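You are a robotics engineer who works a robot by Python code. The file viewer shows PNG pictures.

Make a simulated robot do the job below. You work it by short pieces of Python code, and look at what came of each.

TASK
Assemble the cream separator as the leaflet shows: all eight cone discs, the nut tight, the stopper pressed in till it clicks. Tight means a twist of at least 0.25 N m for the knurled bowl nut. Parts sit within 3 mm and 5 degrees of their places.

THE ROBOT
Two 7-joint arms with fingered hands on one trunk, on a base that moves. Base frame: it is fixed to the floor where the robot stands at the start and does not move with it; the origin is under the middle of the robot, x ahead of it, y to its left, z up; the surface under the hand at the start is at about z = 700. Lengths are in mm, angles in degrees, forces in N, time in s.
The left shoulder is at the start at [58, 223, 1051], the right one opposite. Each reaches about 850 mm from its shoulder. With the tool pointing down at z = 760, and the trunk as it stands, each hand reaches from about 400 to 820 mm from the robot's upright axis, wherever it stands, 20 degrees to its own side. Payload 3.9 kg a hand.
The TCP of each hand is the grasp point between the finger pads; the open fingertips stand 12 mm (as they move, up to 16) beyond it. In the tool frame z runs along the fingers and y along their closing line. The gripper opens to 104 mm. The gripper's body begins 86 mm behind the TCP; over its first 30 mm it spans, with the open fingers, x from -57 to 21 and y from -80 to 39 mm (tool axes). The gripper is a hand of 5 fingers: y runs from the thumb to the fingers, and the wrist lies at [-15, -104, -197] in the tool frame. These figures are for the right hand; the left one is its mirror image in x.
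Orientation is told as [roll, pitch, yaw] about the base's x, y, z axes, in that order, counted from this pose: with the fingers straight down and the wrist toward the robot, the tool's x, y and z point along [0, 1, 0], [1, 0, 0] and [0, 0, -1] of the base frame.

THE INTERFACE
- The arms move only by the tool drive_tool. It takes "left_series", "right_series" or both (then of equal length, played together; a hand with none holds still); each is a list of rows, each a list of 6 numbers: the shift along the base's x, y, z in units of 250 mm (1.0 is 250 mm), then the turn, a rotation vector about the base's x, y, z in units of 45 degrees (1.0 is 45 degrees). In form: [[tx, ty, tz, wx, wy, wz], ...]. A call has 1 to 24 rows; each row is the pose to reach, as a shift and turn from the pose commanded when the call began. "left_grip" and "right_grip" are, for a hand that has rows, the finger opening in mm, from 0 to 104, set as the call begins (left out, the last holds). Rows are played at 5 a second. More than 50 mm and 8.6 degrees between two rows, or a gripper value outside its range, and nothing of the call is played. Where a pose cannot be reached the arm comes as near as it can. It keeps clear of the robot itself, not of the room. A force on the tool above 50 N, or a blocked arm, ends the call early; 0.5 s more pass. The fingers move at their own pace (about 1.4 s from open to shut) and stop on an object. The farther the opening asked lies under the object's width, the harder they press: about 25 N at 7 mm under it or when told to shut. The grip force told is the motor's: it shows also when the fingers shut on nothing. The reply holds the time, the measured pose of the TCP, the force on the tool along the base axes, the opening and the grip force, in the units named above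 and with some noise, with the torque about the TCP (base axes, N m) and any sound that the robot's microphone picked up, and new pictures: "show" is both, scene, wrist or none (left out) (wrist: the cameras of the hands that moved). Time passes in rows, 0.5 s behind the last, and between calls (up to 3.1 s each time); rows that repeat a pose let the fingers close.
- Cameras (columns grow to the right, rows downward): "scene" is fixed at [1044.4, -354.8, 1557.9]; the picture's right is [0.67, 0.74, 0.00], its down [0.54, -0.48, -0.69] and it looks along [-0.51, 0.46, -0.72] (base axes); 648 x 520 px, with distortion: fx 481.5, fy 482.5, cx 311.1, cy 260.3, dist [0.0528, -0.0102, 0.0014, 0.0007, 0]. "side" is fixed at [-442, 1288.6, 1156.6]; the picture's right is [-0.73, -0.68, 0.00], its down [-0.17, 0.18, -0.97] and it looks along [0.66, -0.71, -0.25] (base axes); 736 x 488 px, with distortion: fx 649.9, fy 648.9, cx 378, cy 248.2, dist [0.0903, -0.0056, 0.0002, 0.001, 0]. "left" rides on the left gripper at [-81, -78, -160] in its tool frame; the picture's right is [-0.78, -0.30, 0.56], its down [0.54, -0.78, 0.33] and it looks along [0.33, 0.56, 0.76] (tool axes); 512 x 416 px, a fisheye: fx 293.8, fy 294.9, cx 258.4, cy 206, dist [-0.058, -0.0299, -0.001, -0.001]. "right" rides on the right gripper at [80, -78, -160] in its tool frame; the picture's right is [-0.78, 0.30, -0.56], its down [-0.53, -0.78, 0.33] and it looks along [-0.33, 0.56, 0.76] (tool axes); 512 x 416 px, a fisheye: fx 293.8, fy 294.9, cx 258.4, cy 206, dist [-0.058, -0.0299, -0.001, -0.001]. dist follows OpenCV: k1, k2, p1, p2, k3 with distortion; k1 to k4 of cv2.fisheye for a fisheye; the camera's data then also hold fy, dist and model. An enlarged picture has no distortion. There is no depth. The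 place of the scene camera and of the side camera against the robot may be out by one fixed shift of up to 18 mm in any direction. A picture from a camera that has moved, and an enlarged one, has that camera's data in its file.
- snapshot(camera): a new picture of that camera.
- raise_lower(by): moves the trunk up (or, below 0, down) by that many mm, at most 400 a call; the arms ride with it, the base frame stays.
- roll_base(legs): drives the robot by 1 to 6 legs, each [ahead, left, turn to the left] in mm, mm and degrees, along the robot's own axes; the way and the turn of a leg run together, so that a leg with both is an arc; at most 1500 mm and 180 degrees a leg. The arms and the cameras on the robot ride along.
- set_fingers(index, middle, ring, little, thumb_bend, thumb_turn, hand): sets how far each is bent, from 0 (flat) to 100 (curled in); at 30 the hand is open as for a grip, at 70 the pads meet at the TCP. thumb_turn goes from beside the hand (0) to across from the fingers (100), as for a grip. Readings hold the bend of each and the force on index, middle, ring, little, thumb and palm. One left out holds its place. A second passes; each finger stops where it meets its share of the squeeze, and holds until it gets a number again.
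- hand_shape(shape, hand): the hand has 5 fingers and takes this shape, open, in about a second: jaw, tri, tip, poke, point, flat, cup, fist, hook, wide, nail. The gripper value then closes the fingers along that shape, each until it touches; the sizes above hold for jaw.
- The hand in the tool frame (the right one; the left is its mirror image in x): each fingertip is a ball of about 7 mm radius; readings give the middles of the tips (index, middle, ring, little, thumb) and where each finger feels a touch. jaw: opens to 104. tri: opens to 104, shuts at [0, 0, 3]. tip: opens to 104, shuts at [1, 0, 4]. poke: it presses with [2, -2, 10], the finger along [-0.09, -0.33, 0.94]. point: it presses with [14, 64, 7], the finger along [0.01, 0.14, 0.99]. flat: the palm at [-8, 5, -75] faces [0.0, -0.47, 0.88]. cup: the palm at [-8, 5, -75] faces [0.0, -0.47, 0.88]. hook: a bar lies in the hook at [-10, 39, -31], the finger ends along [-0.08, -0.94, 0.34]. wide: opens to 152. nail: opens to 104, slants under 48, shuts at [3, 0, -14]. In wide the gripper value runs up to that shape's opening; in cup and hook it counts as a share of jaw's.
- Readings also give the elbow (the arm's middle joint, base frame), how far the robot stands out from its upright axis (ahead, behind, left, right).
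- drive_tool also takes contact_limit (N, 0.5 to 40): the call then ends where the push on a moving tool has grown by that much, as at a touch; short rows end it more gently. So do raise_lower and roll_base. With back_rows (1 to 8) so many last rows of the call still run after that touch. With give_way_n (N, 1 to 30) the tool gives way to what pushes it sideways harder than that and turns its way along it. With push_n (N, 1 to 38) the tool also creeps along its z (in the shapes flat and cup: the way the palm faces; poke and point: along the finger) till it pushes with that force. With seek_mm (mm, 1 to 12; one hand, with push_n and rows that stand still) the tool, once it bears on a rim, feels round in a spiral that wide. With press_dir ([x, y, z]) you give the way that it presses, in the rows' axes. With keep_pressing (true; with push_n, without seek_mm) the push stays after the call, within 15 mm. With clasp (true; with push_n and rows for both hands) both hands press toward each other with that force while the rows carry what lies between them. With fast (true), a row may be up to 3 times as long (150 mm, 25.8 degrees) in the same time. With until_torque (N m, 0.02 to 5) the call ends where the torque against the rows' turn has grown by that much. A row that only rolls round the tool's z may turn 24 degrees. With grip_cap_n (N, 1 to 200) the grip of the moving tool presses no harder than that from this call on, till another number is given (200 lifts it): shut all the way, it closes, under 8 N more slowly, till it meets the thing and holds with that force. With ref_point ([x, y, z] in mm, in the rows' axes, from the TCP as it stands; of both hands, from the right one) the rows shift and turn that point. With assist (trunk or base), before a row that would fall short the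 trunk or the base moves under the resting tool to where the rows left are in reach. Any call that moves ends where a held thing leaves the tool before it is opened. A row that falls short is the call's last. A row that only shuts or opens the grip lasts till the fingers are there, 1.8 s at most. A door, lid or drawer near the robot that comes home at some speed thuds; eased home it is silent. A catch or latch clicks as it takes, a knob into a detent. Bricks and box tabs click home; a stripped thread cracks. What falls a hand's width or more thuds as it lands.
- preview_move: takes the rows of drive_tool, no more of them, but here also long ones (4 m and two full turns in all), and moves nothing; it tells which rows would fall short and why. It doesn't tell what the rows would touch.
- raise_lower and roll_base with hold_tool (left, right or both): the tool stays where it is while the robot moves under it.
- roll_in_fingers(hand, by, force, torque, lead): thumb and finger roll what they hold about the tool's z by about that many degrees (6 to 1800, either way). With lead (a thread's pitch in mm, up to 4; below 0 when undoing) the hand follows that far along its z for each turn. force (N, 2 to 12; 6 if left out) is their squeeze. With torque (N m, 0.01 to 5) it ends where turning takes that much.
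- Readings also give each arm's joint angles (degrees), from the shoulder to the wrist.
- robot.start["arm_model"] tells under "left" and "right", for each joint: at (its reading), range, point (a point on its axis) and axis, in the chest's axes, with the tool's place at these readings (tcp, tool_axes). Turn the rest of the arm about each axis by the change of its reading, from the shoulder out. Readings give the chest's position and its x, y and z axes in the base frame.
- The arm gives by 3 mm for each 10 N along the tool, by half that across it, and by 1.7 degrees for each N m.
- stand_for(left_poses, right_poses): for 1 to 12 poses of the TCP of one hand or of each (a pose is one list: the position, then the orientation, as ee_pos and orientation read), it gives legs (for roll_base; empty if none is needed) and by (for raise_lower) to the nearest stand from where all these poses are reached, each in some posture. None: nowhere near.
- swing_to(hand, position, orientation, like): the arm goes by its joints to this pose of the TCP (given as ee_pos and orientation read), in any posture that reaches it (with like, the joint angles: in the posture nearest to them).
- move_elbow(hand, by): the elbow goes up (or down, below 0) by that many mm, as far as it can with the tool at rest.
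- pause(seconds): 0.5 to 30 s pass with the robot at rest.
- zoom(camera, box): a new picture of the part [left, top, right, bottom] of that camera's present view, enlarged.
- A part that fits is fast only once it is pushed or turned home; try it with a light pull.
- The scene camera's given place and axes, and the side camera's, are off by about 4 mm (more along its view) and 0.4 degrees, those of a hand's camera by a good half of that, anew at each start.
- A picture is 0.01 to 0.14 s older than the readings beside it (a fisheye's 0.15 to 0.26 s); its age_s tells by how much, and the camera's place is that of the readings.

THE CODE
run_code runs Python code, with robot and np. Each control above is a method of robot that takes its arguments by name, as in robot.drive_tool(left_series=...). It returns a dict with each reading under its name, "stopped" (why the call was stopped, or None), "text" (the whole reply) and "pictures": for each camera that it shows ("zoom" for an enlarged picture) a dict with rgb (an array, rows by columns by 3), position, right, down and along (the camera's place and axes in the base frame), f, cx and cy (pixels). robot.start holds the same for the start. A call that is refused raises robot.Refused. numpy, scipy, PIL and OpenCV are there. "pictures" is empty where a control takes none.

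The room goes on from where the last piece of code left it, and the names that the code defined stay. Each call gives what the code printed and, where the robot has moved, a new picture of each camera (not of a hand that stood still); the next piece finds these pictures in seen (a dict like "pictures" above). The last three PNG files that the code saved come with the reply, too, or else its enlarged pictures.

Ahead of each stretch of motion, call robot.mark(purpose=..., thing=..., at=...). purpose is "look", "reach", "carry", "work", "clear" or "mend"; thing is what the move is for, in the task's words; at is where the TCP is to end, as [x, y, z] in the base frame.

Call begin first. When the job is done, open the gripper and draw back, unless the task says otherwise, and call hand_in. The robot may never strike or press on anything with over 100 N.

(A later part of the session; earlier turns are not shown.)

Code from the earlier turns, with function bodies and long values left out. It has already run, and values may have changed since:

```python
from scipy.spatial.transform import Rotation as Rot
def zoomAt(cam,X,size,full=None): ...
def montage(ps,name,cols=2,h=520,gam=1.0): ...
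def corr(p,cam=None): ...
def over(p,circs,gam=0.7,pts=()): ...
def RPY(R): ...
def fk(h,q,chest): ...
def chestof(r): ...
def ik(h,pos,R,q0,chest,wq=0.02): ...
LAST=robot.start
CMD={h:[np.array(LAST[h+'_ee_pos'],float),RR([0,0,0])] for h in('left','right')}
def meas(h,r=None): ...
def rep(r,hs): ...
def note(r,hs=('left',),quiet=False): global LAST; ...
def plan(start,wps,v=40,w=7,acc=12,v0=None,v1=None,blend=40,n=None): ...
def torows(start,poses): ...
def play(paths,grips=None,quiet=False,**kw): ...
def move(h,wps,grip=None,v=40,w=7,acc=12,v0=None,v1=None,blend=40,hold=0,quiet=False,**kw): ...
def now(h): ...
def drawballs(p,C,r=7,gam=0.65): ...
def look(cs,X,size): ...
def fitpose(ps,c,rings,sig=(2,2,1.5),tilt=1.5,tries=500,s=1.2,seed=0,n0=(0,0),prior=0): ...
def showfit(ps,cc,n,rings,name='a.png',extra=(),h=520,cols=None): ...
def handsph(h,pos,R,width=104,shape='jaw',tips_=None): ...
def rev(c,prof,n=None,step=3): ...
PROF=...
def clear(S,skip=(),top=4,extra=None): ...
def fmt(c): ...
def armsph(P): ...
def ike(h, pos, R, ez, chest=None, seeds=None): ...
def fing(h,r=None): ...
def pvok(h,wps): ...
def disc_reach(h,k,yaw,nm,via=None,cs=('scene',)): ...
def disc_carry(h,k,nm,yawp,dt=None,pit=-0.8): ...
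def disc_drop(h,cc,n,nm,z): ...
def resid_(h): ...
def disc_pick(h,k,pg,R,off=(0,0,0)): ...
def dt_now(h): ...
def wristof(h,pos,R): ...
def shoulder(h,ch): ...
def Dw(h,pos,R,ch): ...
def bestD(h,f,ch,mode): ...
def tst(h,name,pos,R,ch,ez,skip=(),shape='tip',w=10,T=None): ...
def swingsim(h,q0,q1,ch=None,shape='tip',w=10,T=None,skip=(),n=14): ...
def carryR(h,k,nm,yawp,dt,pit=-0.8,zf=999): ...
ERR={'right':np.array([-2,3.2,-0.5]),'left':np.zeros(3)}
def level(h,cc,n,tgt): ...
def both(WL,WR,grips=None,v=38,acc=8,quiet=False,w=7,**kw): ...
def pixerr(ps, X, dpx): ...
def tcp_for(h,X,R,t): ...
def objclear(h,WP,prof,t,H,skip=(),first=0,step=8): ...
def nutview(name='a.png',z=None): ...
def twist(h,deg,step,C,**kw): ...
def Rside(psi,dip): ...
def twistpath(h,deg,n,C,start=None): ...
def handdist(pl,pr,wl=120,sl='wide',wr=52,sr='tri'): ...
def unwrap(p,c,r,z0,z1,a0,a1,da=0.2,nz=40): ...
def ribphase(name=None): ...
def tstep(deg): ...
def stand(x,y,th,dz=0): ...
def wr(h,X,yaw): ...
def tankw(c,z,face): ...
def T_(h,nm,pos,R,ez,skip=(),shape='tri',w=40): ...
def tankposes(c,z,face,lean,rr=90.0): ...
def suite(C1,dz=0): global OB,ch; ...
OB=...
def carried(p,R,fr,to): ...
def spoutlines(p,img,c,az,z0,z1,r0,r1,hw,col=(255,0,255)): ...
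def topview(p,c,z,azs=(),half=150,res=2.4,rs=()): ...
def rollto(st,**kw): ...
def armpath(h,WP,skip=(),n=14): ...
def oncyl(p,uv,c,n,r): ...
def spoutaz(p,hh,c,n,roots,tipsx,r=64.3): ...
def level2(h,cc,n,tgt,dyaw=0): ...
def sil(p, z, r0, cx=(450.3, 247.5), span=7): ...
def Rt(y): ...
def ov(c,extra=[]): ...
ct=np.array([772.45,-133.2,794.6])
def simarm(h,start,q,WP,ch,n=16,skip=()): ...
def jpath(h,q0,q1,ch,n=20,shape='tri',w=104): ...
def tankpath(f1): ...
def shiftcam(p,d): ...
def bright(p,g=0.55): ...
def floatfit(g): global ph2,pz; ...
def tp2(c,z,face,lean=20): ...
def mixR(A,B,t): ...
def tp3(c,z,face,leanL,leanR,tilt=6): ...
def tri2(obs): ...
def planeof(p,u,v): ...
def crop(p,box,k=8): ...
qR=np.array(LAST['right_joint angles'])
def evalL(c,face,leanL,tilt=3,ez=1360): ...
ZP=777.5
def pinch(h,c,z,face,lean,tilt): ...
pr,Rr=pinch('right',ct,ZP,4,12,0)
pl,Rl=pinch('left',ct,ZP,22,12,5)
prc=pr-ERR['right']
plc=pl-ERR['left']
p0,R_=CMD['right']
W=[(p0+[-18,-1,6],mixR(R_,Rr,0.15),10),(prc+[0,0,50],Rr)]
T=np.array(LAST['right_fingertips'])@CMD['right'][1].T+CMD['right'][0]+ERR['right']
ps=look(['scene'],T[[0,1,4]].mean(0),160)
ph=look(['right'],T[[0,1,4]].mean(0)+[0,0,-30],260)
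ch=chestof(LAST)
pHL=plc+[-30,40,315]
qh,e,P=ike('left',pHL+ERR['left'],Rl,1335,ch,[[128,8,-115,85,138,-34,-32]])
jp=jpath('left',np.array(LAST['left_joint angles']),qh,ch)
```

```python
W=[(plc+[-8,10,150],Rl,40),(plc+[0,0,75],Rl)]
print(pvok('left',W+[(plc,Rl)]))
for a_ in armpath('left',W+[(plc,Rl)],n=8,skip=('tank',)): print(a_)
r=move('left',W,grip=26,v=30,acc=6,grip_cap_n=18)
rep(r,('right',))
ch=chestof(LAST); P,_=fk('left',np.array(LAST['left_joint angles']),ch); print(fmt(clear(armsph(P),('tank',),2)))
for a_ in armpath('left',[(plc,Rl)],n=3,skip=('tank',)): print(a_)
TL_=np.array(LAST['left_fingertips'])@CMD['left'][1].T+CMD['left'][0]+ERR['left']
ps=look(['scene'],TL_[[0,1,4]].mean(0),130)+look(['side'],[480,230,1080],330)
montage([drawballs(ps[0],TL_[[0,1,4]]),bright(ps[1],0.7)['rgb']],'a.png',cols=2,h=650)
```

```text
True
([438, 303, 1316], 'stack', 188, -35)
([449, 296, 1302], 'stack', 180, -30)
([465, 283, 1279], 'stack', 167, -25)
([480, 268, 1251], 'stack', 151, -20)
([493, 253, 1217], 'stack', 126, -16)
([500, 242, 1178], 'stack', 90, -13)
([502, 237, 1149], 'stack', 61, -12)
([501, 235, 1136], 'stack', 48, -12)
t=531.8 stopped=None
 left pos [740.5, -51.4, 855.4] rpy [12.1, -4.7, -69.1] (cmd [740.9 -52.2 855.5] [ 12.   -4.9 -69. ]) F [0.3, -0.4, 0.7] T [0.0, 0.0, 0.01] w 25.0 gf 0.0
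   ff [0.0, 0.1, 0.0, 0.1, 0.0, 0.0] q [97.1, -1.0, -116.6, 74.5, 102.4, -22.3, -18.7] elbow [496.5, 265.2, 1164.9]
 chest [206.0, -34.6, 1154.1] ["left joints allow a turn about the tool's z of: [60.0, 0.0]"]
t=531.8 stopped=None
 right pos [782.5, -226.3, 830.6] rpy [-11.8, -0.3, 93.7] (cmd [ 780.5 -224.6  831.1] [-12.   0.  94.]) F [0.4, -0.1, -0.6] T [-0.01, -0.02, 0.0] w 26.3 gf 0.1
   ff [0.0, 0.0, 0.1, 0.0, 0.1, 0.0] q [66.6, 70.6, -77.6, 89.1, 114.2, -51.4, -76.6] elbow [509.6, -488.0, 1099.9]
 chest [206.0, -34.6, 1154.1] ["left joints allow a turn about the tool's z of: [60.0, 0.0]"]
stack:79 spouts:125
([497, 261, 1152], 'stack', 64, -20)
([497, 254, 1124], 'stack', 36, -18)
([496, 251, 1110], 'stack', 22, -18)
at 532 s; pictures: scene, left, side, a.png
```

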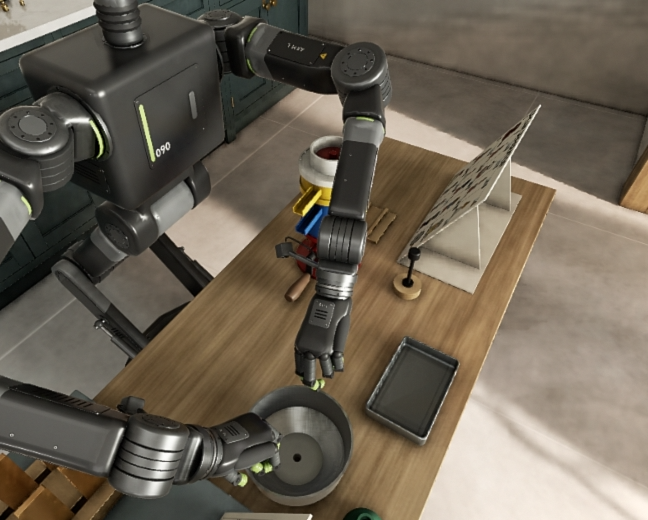

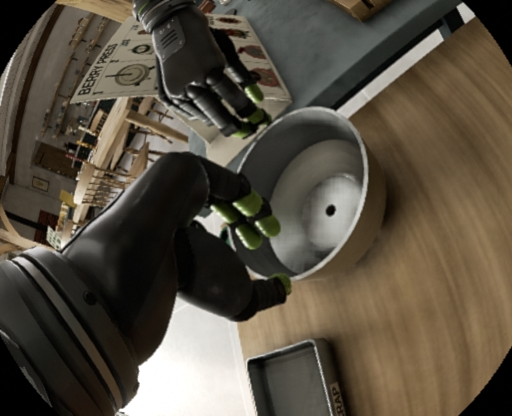

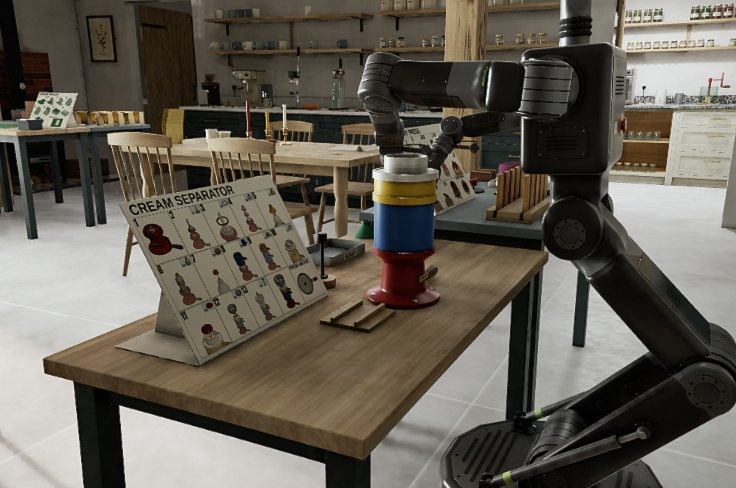

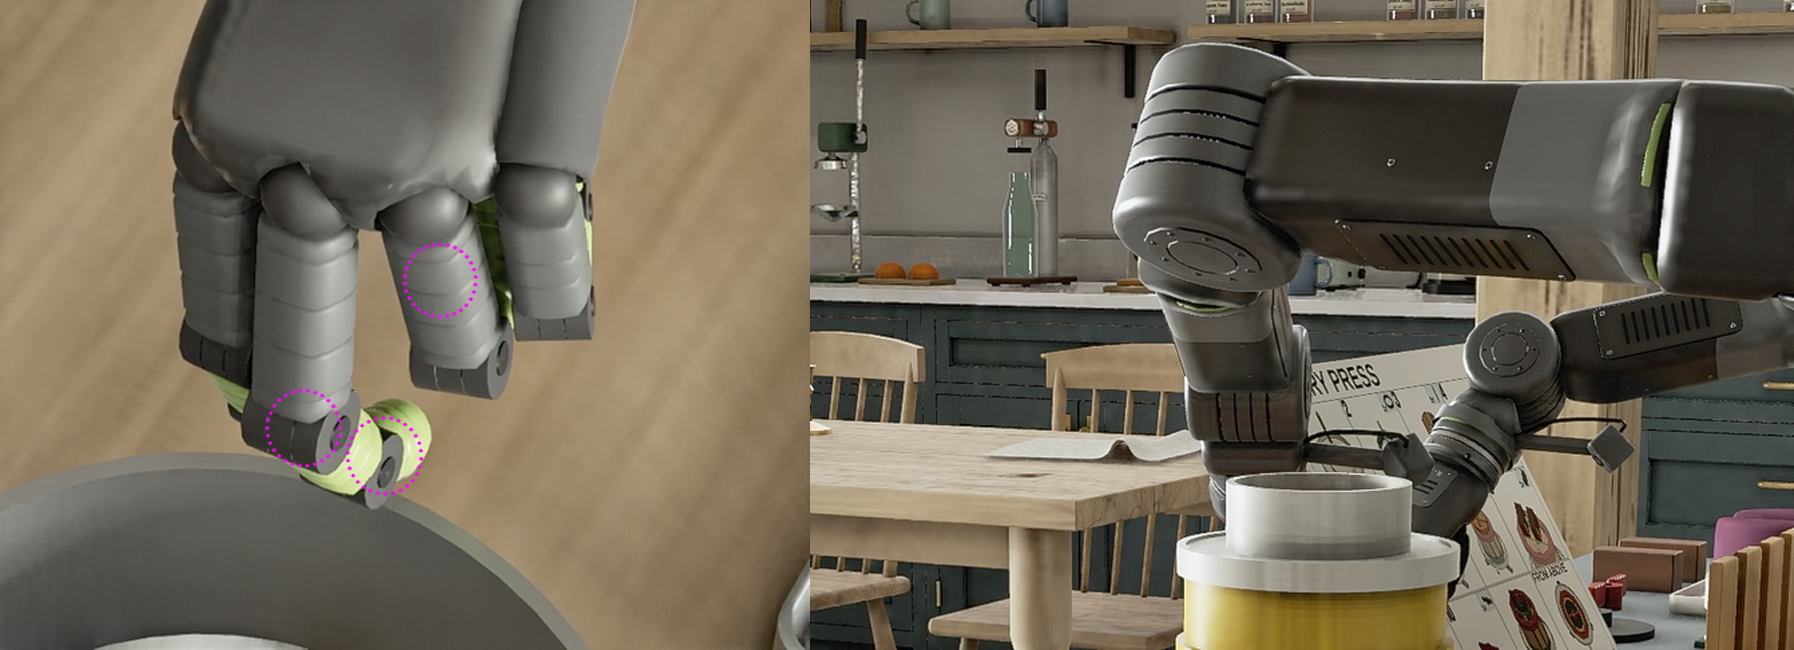

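```python
r=note(robot.move_elbow(hand='left',by=45),('left','right'))
for a_ in armpath('left',[(plc,Rl)],n=3,skip=('tank',)): print(a_)
TKR=[(0,92.2),(0,89),(-82.3,45),(-82.3,7)]
hs={}
for h in('left','right'):
    now(h); p=corr(zoomAt(h,ct+[0,0,-20],200)); c_,_=fitpose([bright(p,0.7)],ct,TKR[:3],sig=(5,5,4),tilt=0,tries=900); hs[h]=(p,c_)
    print(h,'cam says ERR(reading)',ct-c_,'-> vs CMD',ct-c_+meas(h)[0]-CMD[h][0])
TL_=np.array(LAST['left_fingertips'])@CMD['left'][1].T+CMD['left'][0]+ERR['left']
ps=look(['scene'],TL_[[0,1,4]].mean(0),110)
montage([over(bright(p,0.7),[(c_+[0,0,dz],r_,np.array([0,0,1.])) for dz,r_ in TKR]) for p,c_ in hs.values()]+[drawballs(ps[0],TL_[[0,1,4]])],'a.png',cols=3,h=560)
```

```text
t=532.9 stopped=None
 left pos [740.7, -51.7, 857.0] rpy [12.1, -4.7, -69.1] (cmd [740.9 -52.2 855.5] [ 12.   -4.9 -69. ]) F [0.4, 0.6, -0.2] T [-0.02, 0.01, -0.03] w 25.0 gf 0.1
   ff [0.0, 0.0, 0.0, 0.0, 0.0, 0.1] q [104.0, -6.0, -128.9, 74.1, 127.3, -13.2, -32.4] elbow [496.0, 238.3, 1202.5]
 right pos [782.2, -226.7, 830.1] rpy [-11.8, -0.2, 93.6] (cmd [ 780.5 -224.6  831.1] [-12.   0.  94.]) F [0.1, -0.9, -0.1] T [0.01, -0.01, -0.02] w 26.3 gf 0.0
   ff [0.1, 0.1, 0.1, 0.1, 0.1, 0.1] q [66.2, 70.3, -77.7, 88.7, 114.3, -51.1, -76.9] elbow [512.0, -487.5, 1103.2]
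 chest [206.0, -36.7, 1157.5] []
([500, 236, 1189], 'stack', 101, -12)
([502, 231, 1158], 'stack', 70, -10)
([502, 229, 1142], 'stack', 54, -10)
fit [776.03, -136.09, 791.41] tilt [0.0, 0.0] score 3.81
left cam says ERR(reading) [-3.6  2.9  3.2] -> vs CMD [-3.8  3.4  4.7]
fit [775.65, -140.91, 790.78] tilt [0.0, 0.0] score 3.35
right cam says ERR(reading) [-3.2  7.7  3.8] -> vs CMD [-1.5  5.6  2.8]
at 533 s; pictures: scene, side, a.png
```

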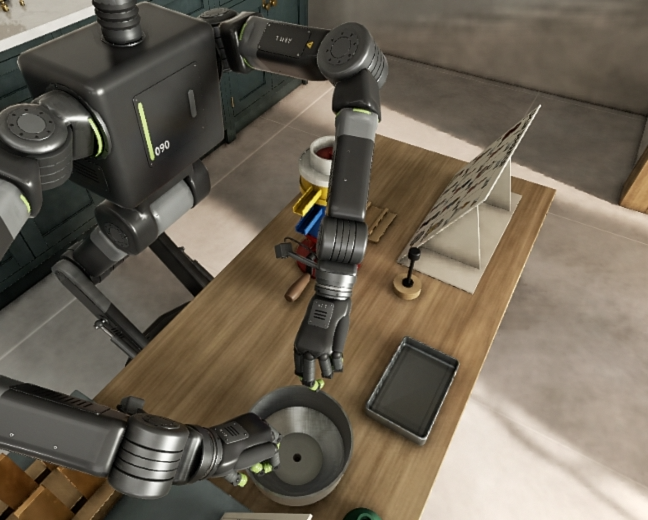

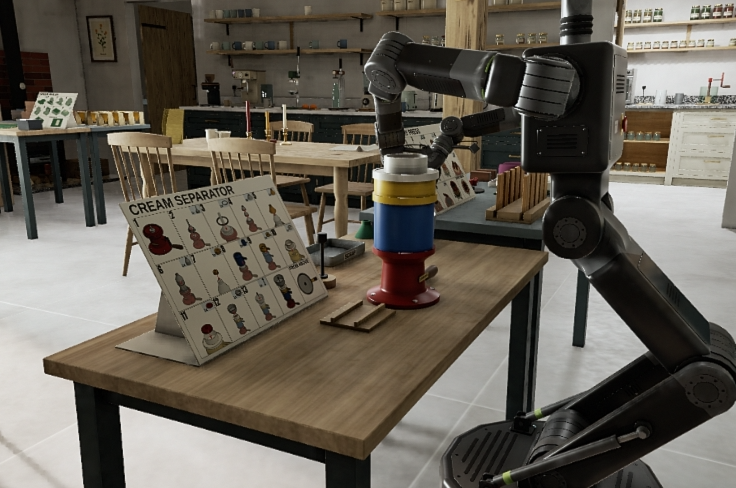

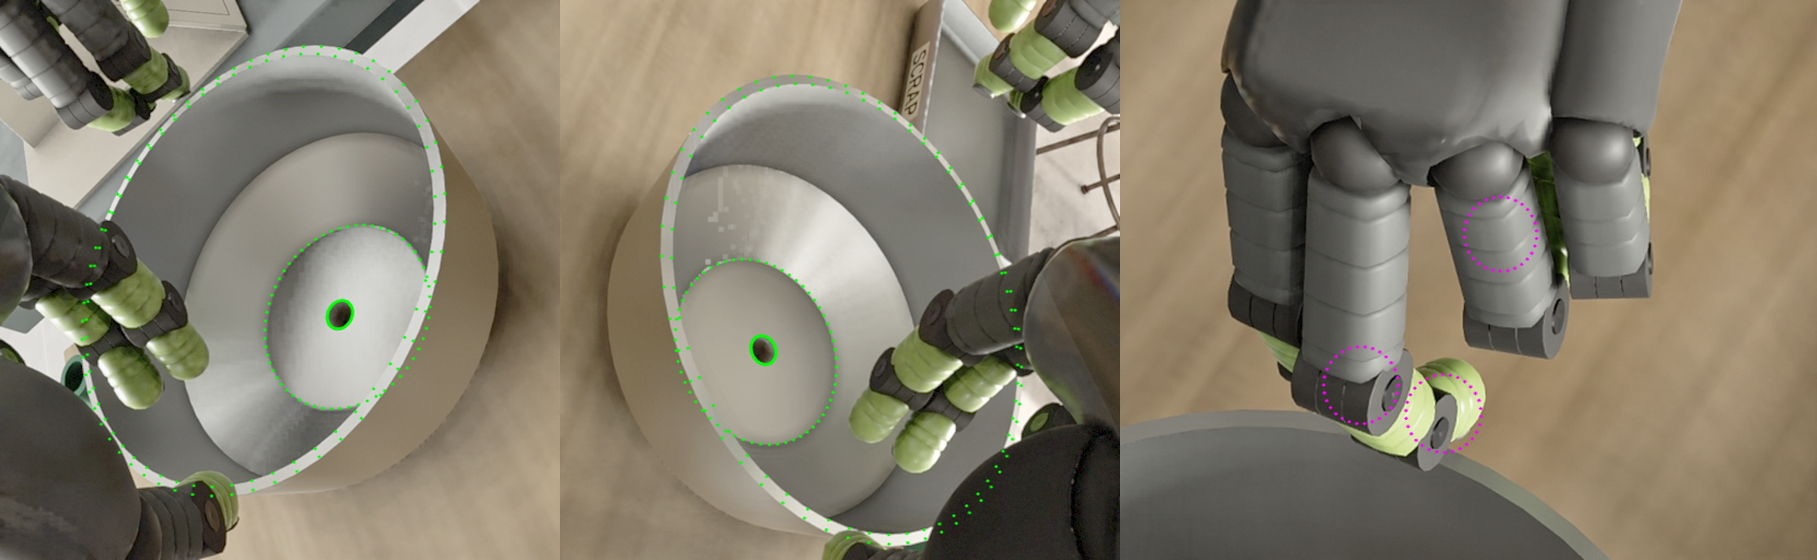

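```python
ERR['left']=np.array([-3.5,3.0,1.5]); ERR['right']=np.array([-1.6,3.0,0.0])
prc=pr-ERR['right']; plc=pl-ERR['left']
robot.mark(purpose='reach',thing='tank',at=plc.tolist())
r=both([(plc,Rl)],[(prc,Rr)],v=16,acc=4)
ch=chestof(LAST); P,_=fk('left',np.array(LAST['left_joint angles']),ch); print(fmt(clear(armsph(P),('tank',),2)))
fing('left'); fing('right')
ps=look(['scene'],ct,260)+look(['side'],[480,230,1060],300)
hl=[]
for h in('left','right'):
    now(h); hl.append(bright(zoomAt(h,CMD[h][0],110),0.7)['rgb'])
montage([ps[0]['rgb'],bright(ps[1],0.7)['rgb']],'a.png',cols=2,h=650); montage(hl,'b.png',cols=2,h=600)
```

```text
t=535.6 stopped=None
 left pos [741.2, -53.8, 778.4] rpy [12.1, -4.7, -69.1] (cmd [742.  -54.  779.2] [ 12.   -4.9 -69. ]) F [-0.6, 0.0, -1.1] T [0.05, -0.01, -0.02] w 25.0 gf 0.0
   ff [0.0, 0.0, 0.0, 0.0, 0.0, 0.0] q [88.9, -4.7, -122.0, 66.5, 105.6, -16.2, -25.6] elbow [497.5, 249.7, 1122.0]
 right pos [779.4, -225.0, 780.3] rpy [-11.9, -0.3, 93.7] (cmd [ 779.5 -224.6  780.7] [-12.   0.  94.]) F [0.0, -1.2, 0.1] T [0.03, -0.03, -0.01] w 26.3 gf 0.0
   ff [0.0, 0.0, 0.0, 0.1, 0.1, 0.0] q [61.1, 67.7, -78.3, 85.2, 115.3, -46.5, -81.7] elbow [516.7, -480.8, 1079.0]
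 chest [206.5, -35.1, 1154.9] ["left joints allow a turn about the tool's z of: [50.0, 0.0]", "right joints allow a turn about the tool's z of: [30.0, -130.0]"]
stack:32 spouts:79
 tips [[-9.6, 20.1, 4.0], [8.0, 20.4, 4.1], [24.6, -7.0, -54.6], [36.2, -8.8, -61.8], [-0.2, -21.3, 2.9]] 
 touch None ff [0.0, 0.0, 0.0, 0.0, 0.0, 0.0] bend [60.0, 60.0, 95.0, 96.0, 61.0, 100.0]
 tips [[9.2, 20.6, 3.9], [-9.4, 19.5, 3.6], [-25.6, -6.9, -55.9], [-36.4, -7.9, -61.8], [0.2, -20.8, 3.5]] 
 touch None ff [0.0, 0.0, 0.0, 0.1, 0.1, 0.0] bend [60.0, 61.0, 95.0, 96.0, 60.0, 100.0]
at 536 s; pictures: scene, right, left, side, a.png, b.png
```

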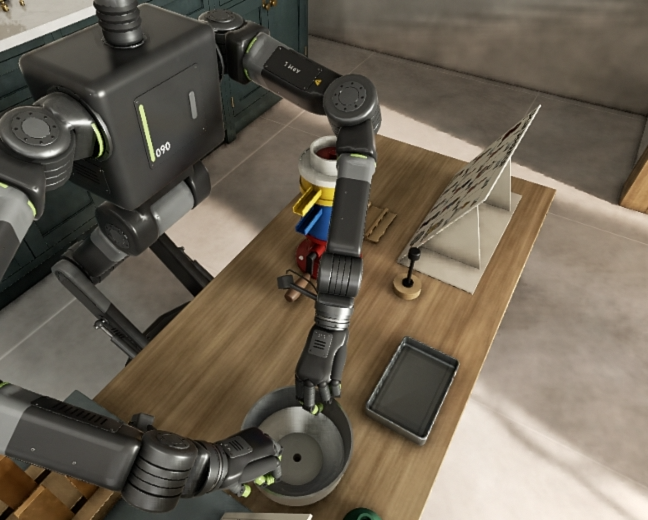

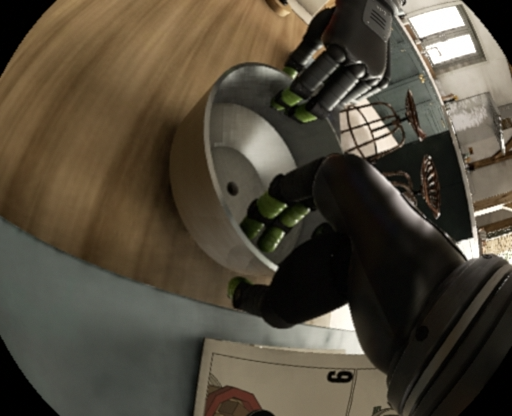

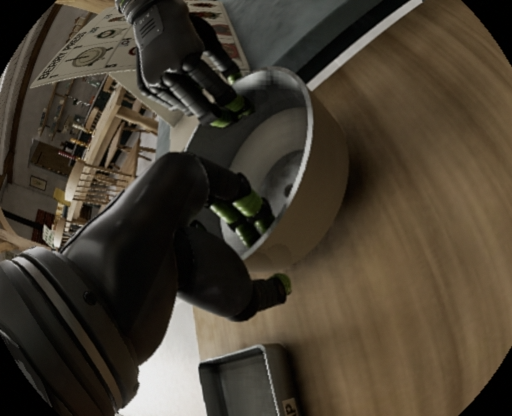

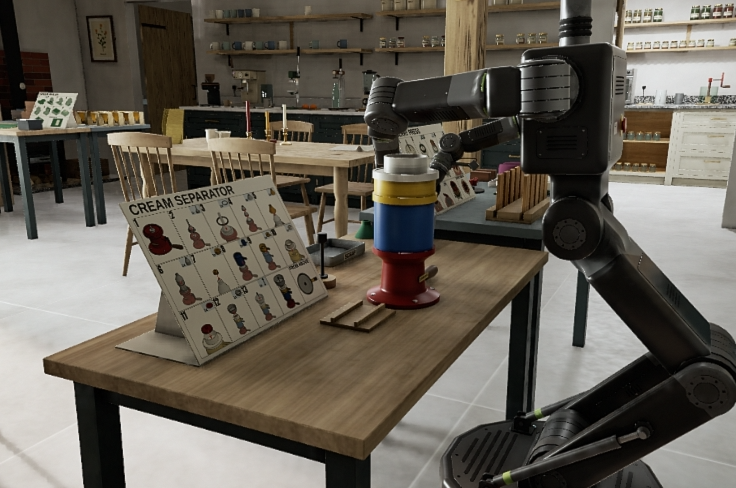

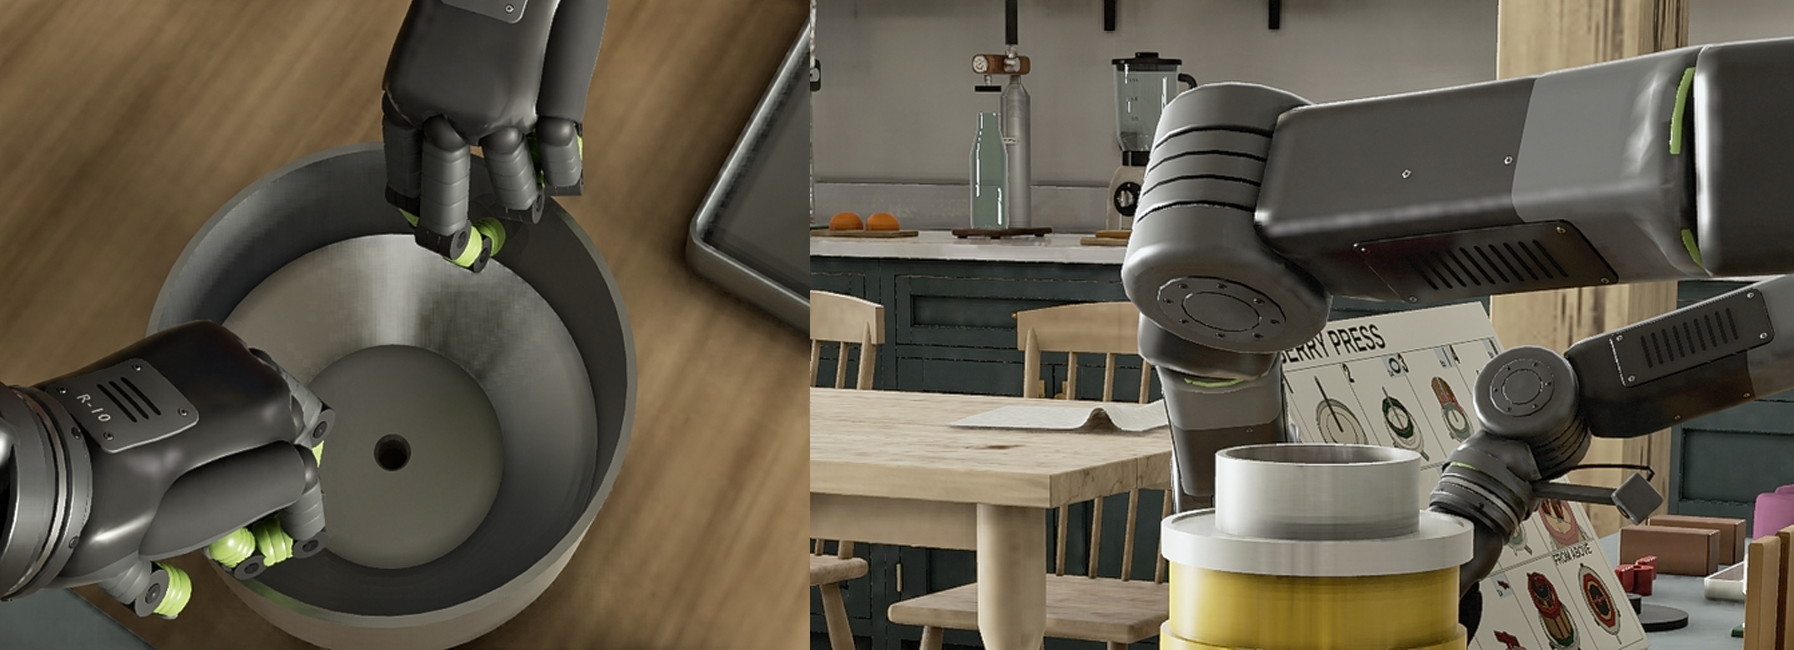

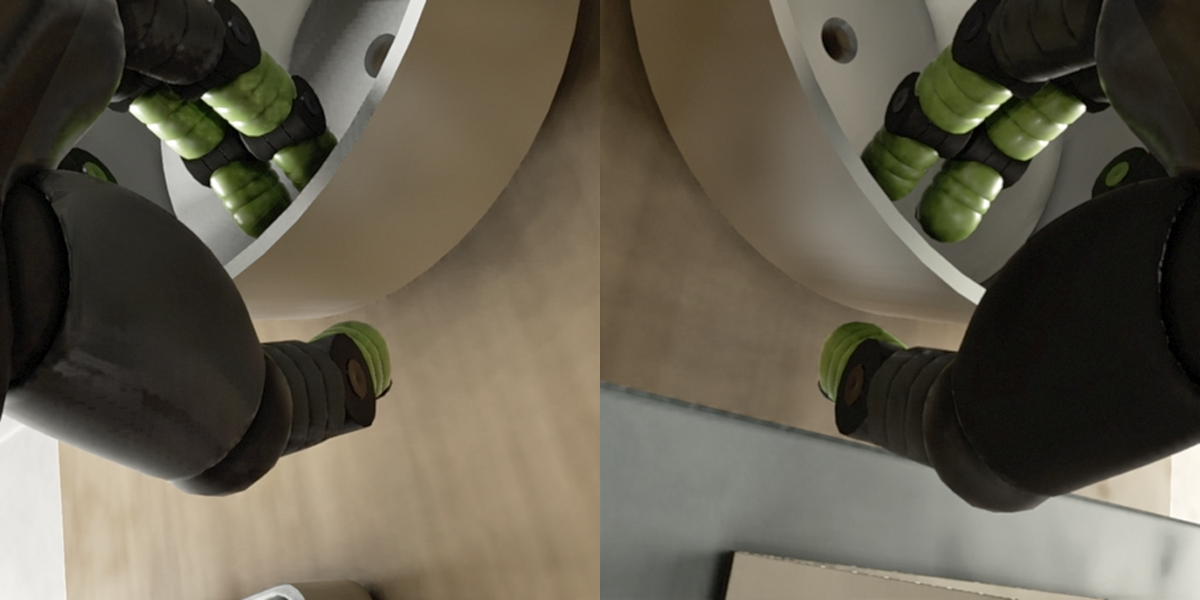

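```python
r=play({'left':[tuple(CMD['left'])]*2,'right':[tuple(CMD['right'])]*2},{'left':0,'right':0},grip_cap_n=18)
fing('left'); fing('right')
ps=look(['scene'],ct,260)
c1,n1=fitpose(ps,ct,TKR[:3],sig=(2,2,0),tilt=0)
showfit(ps,c1,n1,TKR,cols=1,h=700)
```

```text
t=537.4 stopped=None
 left pos [741.3, -54.3, 778.2] rpy [12.0, -4.8, -69.1] (cmd [742.  -54.  779.2] [ 12.   -4.9 -69. ]) F [0.4, -1.2, 0.1] T [-0.03, -0.02, 0.0] w 0.4 gf 18.1
   ff [10.5, 7.0, 0.1, 0.0, 15.7, 0.0] q [88.8, -4.7, -121.9, 66.5, 105.6, -16.2, -25.6] elbow [497.5, 249.7, 1122.0]
 right pos [779.4, -224.6, 779.9] rpy [-11.8, -0.4, 93.6] (cmd [ 779.5 -224.6  780.7] [-12.   0.  94.]) F [-0.7, 2.1, -0.2] T [0.07, 0.02, -0.02] w 0.0 gf 18.1
   ff [10.3, 7.2, 0.0, 0.1, 16.2, 0.1] q [61.0, 67.7, -78.3, 85.2, 115.4, -46.5, -81.7] elbow [514.7, -480.5, 1077.4]
 chest [206.8, -35.1, 1154.8] ["left joints allow a turn about the tool's z of: [50.0, 0.0]", "right joints allow a turn about the tool's z of: [30.0, -130.0]"]
 tips [[-9.0, 7.8, 3.9], [7.4, 6.1, 2.9], [24.3, -6.9, -60.3], [35.7, -7.7, -66.5], [0.2, -4.2, 1.9]] 
 touch [[-8.6, 3.8, 4.3], [9.9, 1.8, 3.8], None, None, [-0.6, -0.7, 2.5]] ff [10.5, 7.0, 0.1, 0.0, 15.7, 0.0] bend [69.0, 70.0, 98.0, 99.0, 70.0, 100.0]
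 tips [[8.7, 5.2, 5.5], [-7.8, 5.3, 3.3], [-25.0, -7.3, -58.9], [-35.8, -8.5, -65.6], [0.3, -7.4, 3.2]] 
 touch [[8.7, 0.5, 4.7], [-8.7, 0.7, 4.0], None, None, [0.0, -2.1, 2.2]] ff [10.3, 7.2, 0.0, 0.1, 16.2, 0.1] bend [69.0, 71.0, 98.0, 99.0, 71.0, 100.0]
fit [771.85, -132.31, 794.6] tilt [0.0, 0.0] score 2.72
at 537 s; pictures: scene, right, left, side, a.png
```

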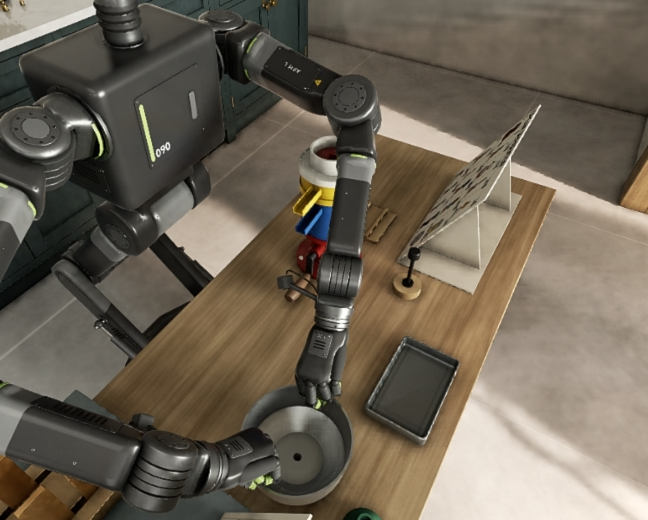

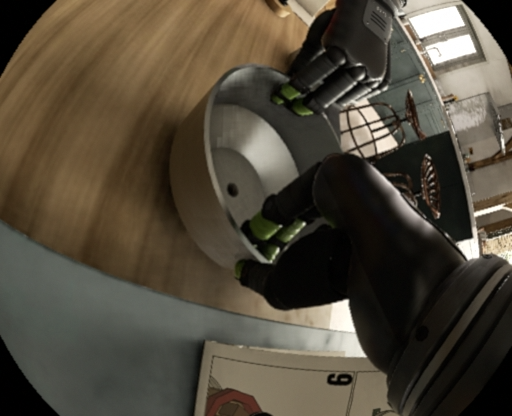

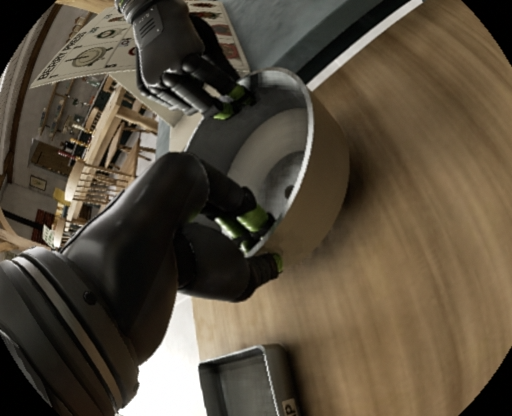

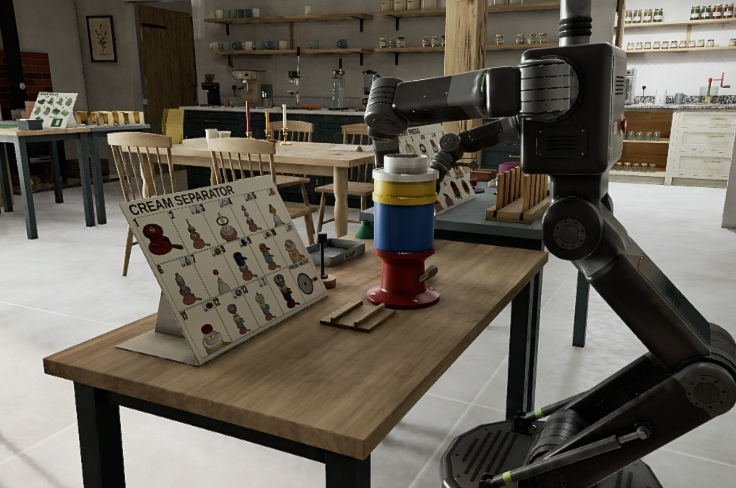

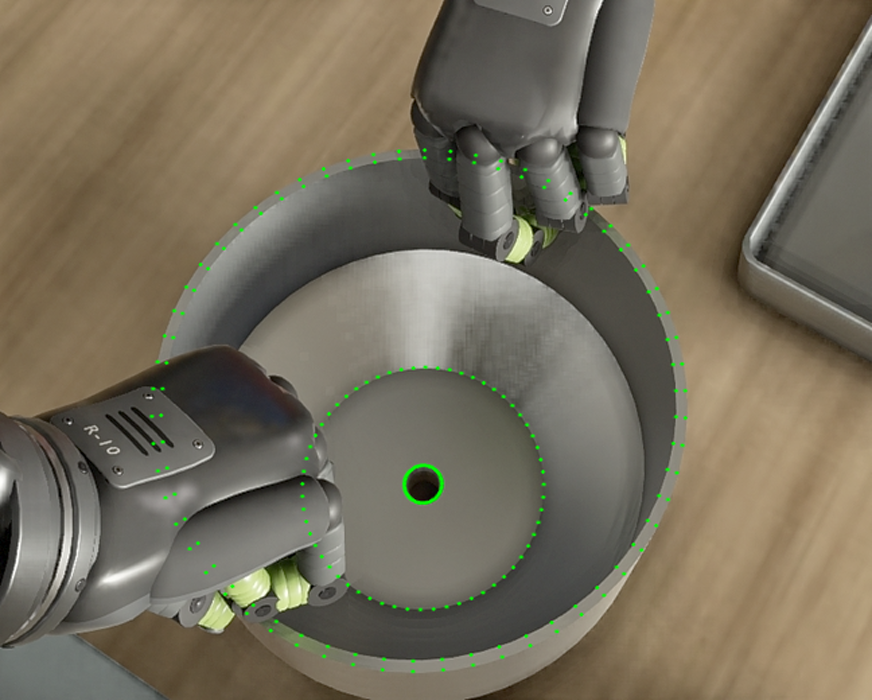

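```python
TO=[c1.copy(),np.eye(3)]                      # commanded frame of the tank
REL={h:(CMD[h][0]-c1,CMD[h][1].copy()) for h in('left','right')}
def Rz(a): return Rot.from_euler('z',a,degrees=True).as_matrix()
def tankrows(path): return {h:[(c_+Q@REL[h][0],Q@REL[h][1]) for c_,Q in path] for h in REL}
def tanksim(wps,n=14):
    ch=chestof(LAST); q={h:np.array(LAST[h+'_joint angles']) for h in REL}; path=plan(TO,wps,n=n); rows=tankrows(path)
    Pt=rev([0,0,-94.3],PROF['tank'],step=8)
    for i,(c_,Q) in enumerate(path):
        s=str(c_.round().astype(int).tolist())
        for h in REL:
            p_,R_=rows[h][i]; q[h],e,_,P=ik(h,p_,R_,q[h],ch)
            ca=clear(armsph(P),('tank',),1)[0]; chd=[x for x in clear(handsph(h,p_+ERR[h],R_,4,'tri'),('tank',),2) if x[0]!='table'][0]
            s+=' | %s %s el%s %s:%d %s:%d e%.0f'%(h[0],q[h].round().astype(int).tolist(),P[3].round().astype(int).tolist(),ca[0],ca[1],chd[0],chd[1],e)
        co=[x for x in clear(np.c_[Pt@Q.T+c_,np.zeros(len(Pt))],('tank',),2) if x[0]!='table'][0]
        print(s,'| tank %s:%d'%co[:2])
def tankmove(wps,v=20,acc=4,w=4,hold=0,path=None,**kw):
    global TO
    path=path or plan(TO,wps,v=v,acc=acc,w=w); path=path+[path[-1]]*hold
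    r=play(tankrows(path),None,**kw); TO=[path[-1][0].copy(),path[-1][1].copy()]; return r
TW=[(c1+[-6,6,150],Rz(0),60),(np.array([700,-35,1095.]),Rz(-2),90),(np.array([560,125,1150.]),Rz(-5),70),(np.array([468,226,1134.]),Rz(-8),15),(np.array([451,246.5,1125.]),Rz(-8))]
tanksim(TW)
robot.mark(purpose='carry',thing='tank',at=[455,160,1087])
r=tankmove([(c1+[-3,3,70],Rz(0))],v=14,acc=3,hold=1)
fing('left'); fing('right'); OB.pop('tank',None)
ps=look(['scene'],TO[0],280)
c2,n2=fitpose(ps,TO[0],TKR[:3],sig=(3,3,0),tilt=3)
showfit(ps,c2,n2,TKR,cols=1,h=700)
```

```text
[771, -132, 813] | l [92, -4, -122, 69, 106, -16, -24] el[499, 248, 1134] stack:46 tray:99 e0 | r [63, 69, -78, 87, 114, -48, -79] el[516, -486, 1085] rack:75 leaf2:32 e0 | tank table2:32
[769, -130, 858] | l [98, -2, -121, 74, 107, -18, -21] el[498, 257, 1169] stack:81 spouts:127 e0 | r [68, 71, -77, 91, 112, -52, -74] el[512, -494, 1101] rack:108 leaf2:49 e0 | tank table2:49
[766, -125, 916] | l [104, 1, -118, 79, 109, -22, -19] el[490, 271, 1207] stack:119 spouts:142 e0 | r [73, 73, -75, 95, 111, -58, -67] el[508, -499, 1117] rack:136 leaf2:74 e0 | tank leaf2:67
[753, -109, 971] | l [110, 6, -114, 85, 111, -26, -20] el[475, 295, 1241] stack:146 spouts:161 e0 | r [79, 74, -72, 100, 110, -63, -59] el[508, -500, 1129] rack:148 leaf2:112 e0 | tank leaf2:94
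[733, -81, 1019] | l [115, 13, -111, 91, 114, -31, -21] el[452, 328, 1266] stack:164 spouts:182 e0 | r [85, 72, -70, 106, 108, -67, -48] el[515, -496, 1139] rack:156 leaf2:158 e0 | tank leaf2:136
[710, -50, 1063] | l [119, 20, -108, 96, 117, -36, -24] el[423, 362, 1284] stack:179 spouts:195 e0 | r [90, 69, -69, 111, 107, -71, -37] el[529, -485, 1151] rack:165 leaf2:209 e0 | tank leaf2:183
[679, -12, 1096] | l [122, 28, -106, 102, 121, -41, -27] el[387, 398, 1293] stack:192 spouts:185 e0 | r [95, 65, -68, 115, 105, -73, -25] el[547, -467, 1164] rack:176 leaf2:264 e0 | tank spouts:155
[644, 29, 1117] | l [124, 38, -104, 108, 123, -45, -30] el[346, 434, 1290] stack:202 stack:168 e0 | r [100, 59, -68, 120, 103, -74, -12] el[568, -441, 1179] rack:192 spouts:247 e0 | tank spouts:127
[606, 72, 1132] | l [126, 48, -102, 113, 126, -51, -34] el[299, 465, 1279] stack:209 stack:137 e0 | r [104, 51, -68, 123, 100, -74, 1] el[590, -406, 1200] rack:212 spouts:215 e0 | tank spouts:101
[568, 115, 1143] | l [128, 58, -101, 116, 130, -57, -39] el[251, 488, 1262] stack:215 stack:114 e0 | r [108, 42, -70, 125, 97, -75, 14] el[608, -359, 1225] rack:238 spouts:186 e0 | tank stack:80
[529, 159, 1144] | l [129, 68, -100, 119, 133, -64, -45] el[202, 504, 1236] stack:218 stack:102 e0 | r [112, 31, -71, 125, 93, -75, 26] el[618, -304, 1250] rack:271 spouts:163 e0 | tank stack:40
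[490, 202, 1138] | l [129, 77, -99, 120, 135, -72, -52] el[155, 510, 1207] stack:219 stack:97 e0 | r [115, 20, -74, 124, 88, -75, 38] el[617, -244, 1271] rack:295 stack:124 e0 | tank stack:28
[462, 234, 1131] | l [130, 84, -99, 119, 136, -78, -57] el[122, 509, 1185] stack:219 stack:90 e0 | r [116, 12, -75, 122, 85, -75, 45] el[609, -198, 1283] stack:297 stack:99 e0 | tank stack:20
[451, 246, 1125] | l [130, 87, -99, 119, 136, -80, -59] el[110, 507, 1175] stack:219 stack:89 e0 | r [117, 9, -76, 121, 84, -75, 47] el[606, -181, 1285] stack:287 stack:89 e0 | tank stack:15
t=539.4 stopped=None
 left pos [739.3, -50.7, 849.6] rpy [12.0, -4.8, -69.0] (cmd [739.  -51.  849.2] [ 12.   -4.9 -69. ]) F [-0.1, -3.2, -2.2] T [-0.09, -0.01, 0.04] w 0.4 gf 18.1
   ff [11.3, 7.7, 0.1, 0.0, 15.4, 0.0] q [94.5, 0.0, -114.2, 74.6, 97.8, -23.7, -17.2] elbow [492.7, 271.9, 1152.6]
 right pos [774.0, -220.5, 851.2] rpy [-11.7, -0.5, 93.6] (cmd [ 776.5 -221.6  850.7] [-12.   0.  94.]) F [-0.1, 3.3, -2.0] T [0.04, 0.06, 0.0] w 0.0 gf 18.3
   ff [11.5, 7.2, 0.0, 0.0, 15.2, 0.1] q [67.2, 71.7, -75.6, 91.9, 112.8, -53.0, -73.2] elbow [509.2, -492.5, 1103.8]
 chest [206.8, -35.1, 1155.0] ["left joints allow a turn about the tool's z of: [60.0, 0.0]", "right joints allow a turn about the tool's z of: [30.0, -130.0]"]
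 tips [[-9.0, 7.8, 3.9], [9.2, 5.7, 4.3], [25.5, -4.9, -65.3], [36.9, -6.1, -70.6], [-0.6, -5.0, 2.0]] 
 touch [[-9.4, 3.2, 4.7], [7.2, 2.1, 3.9], None, None, [0.5, -0.8, 1.7]] ff [11.3, 7.7, 0.1, 0.0, 15.4, 0.0] bend [68.0, 70.0, 100.0, 100.0, 70.0, 100.0]
 tips [[8.7, 5.2, 5.5], [-7.8, 5.3, 3.3], [-25.2, -5.1, -64.9], [-36.8, -6.5, -70.9], [0.3, -7.4, 3.2]] 
 touch [[9.5, 0.4, 4.7], [-7.8, 1.2, 3.9], None, None, [0.2, -2.1, 2.0]] ff [11.5, 7.2, 0.0, 0.0, 15.2, 0.1] bend [68.0, 71.0, 100.0, 100.0, 71.0, 100.0]
fit [769.08, -129.47, 864.6] tilt [0.76, 0.24] score 2.63
at 539 s; pictures: scene, right, left, side, a.png
```

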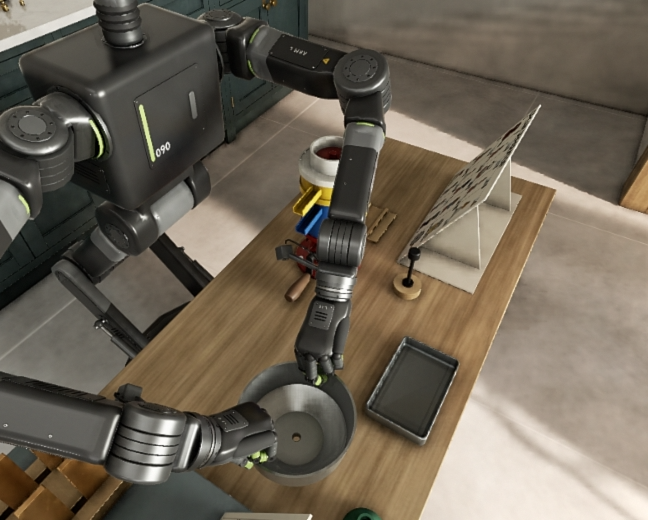

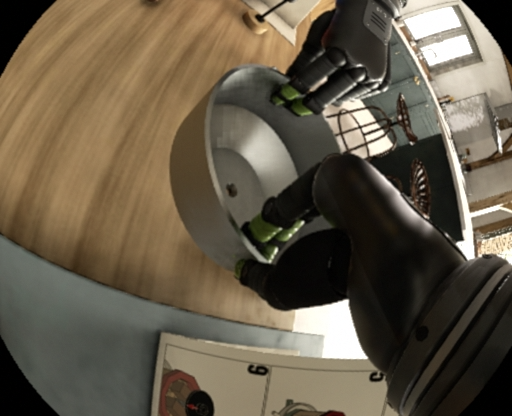

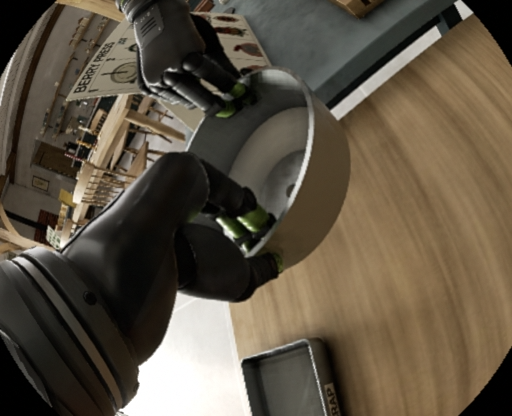

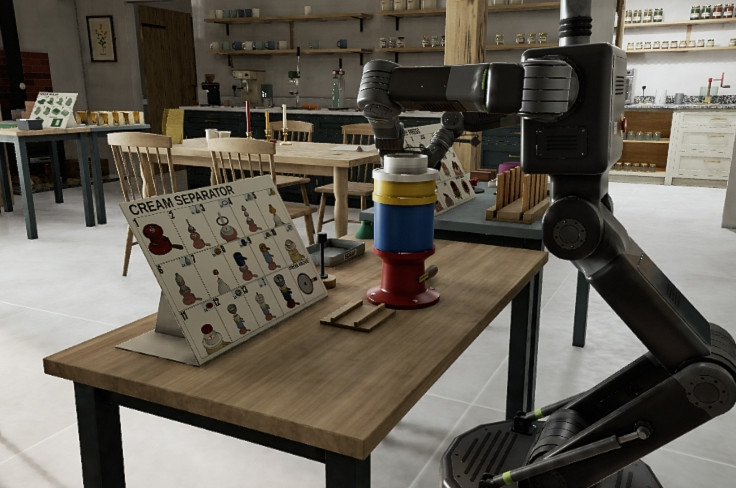

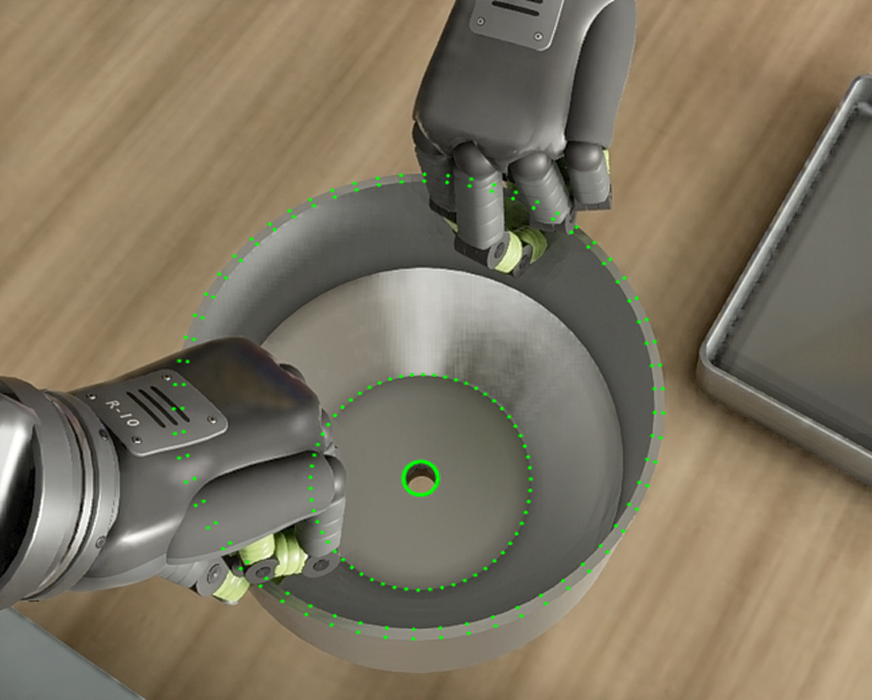

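```python
TW=[(np.array([762,-122,975.]),Rz(0),60),(np.array([695,-30,1105.]),Rz(-2),80),(np.array([560,125,1152.]),Rz(-5),70),(np.array([468,226,1136.]),Rz(-8),15),(np.array([451,246.5,1127.]),Rz(-8))]
path=plan(TO,TW,v=26,acc=3,w=4); rows=tankrows(path); idx=np.unique(np.linspace(0,len(path)-1,24).round().astype(int))
t=robot.preview_move(**{h+'_series':torows(CMD[h],[rows[h][i] for i in idx]) for h in REL})['text']; print(len(path),t)
if t.startswith('every row'):
    r=tankmove(None,path=path,hold=1)
    fing('left'); fing('right')
    ps=look(['scene','side'],[450,247,1070],270)
    TKO=[(0,92.2),(-94.3,50),(-84.3,50),(-61.3,86)]
    c2,n2=fitpose(ps,TO[0],TKO,sig=(3,3,3),tilt=1.5)
    showfit(ps,c2,n2,TKO,cols=2,h=700)
```

```text
32 every row is in reach
left fingertips at the last pose, as now bent (base frame): [[426.0, 318.0, 1107.0], [442.0, 324.0, 1110.0], [440.0, 341.0, 1180.0], [450.0, 345.0, 1188.0], [431.0, 333.0, 1109.0]]
right fingertips at the last pose, as now bent (base frame): [[438.0, 159.0, 1107.0], [454.0, 158.0, 1112.0], [456.0, 147.0, 1182.0], [466.0, 145.0, 1191.0], [445.0, 146.0, 1111.0]]
t=547.0 stopped=None
 left pos [431.3, 328.9, 1111.8] rpy [11.8, -5.1, -76.8] (cmd [ 432.3  328.2 1111.6] [ 12.   -4.9 -77. ]) F [0.2, -3.6, -0.8] T [-0.06, 0.02, 0.02] w 0.4 gf 17.8
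   ff [10.3, 7.8, 0.0, 0.1, 14.7, 0.1] q [119.8, 86.1, -87.7, 119.6, 135.3, -80.4, -56.8] elbow [116.9, 513.8, 1172.5]
 right pos [444.1, 156.6, 1113.6] rpy [-12.0, -0.6, 85.8] (cmd [ 445.8  154.  1113.1] [-12.   0.  86.]) F [-0.3, 3.4, -0.6] T [0.1, 0.02, -0.09] w 0.0 gf 18.4
   ff [14.3, 6.5, 0.0, 0.0, 17.0, 0.1] q [117.2, 10.5, -75.7, 122.3, 84.2, -74.6, 47.5] elbow [603.6, -183.8, 1288.6]
 chest [203.7, -31.2, 1152.0] ["left joints allow a turn about the tool's z of: [140.0, -70.0]", "right joints allow a turn about the tool's z of: [90.0, -150.0]"]
 tips [[-7.8, 6.8, 3.8], [6.7, 5.6, 3.6], [25.0, -4.2, -65.2], [36.9, -6.1, -70.6], [0.6, -5.5, 2.2]] 
 touch [[-7.2, 2.8, 4.5], [7.0, 0.9, 4.1], None, None, [0.7, -0.3, 3.5]] ff [10.3, 7.8, 0.0, 0.1, 14.7, 0.1] bend [69.0, 70.0, 100.0, 100.0, 70.0, 100.0]
 tips [[12.0, 3.8, 3.9], [-9.6, 3.7, 4.4], [-24.6, -3.6, -65.2], [-36.8, -6.5, -70.9], [1.8, -7.0, 3.3]] 
 touch [[11.7, 0.4, 4.8], [-8.8, 0.0, 4.0], None, None, [1.7, -2.5, 1.6]] ff [14.3, 6.5, 0.0, 0.0, 17.0, 0.1] bend [70.0, 71.0, 100.0, 100.0, 70.0, 100.0]
fit [450.34, 245.49, 1127.81] tilt [5.28, 2.64] score 1.70
at 547 s; pictures: scene, right, left, side, a.png
```

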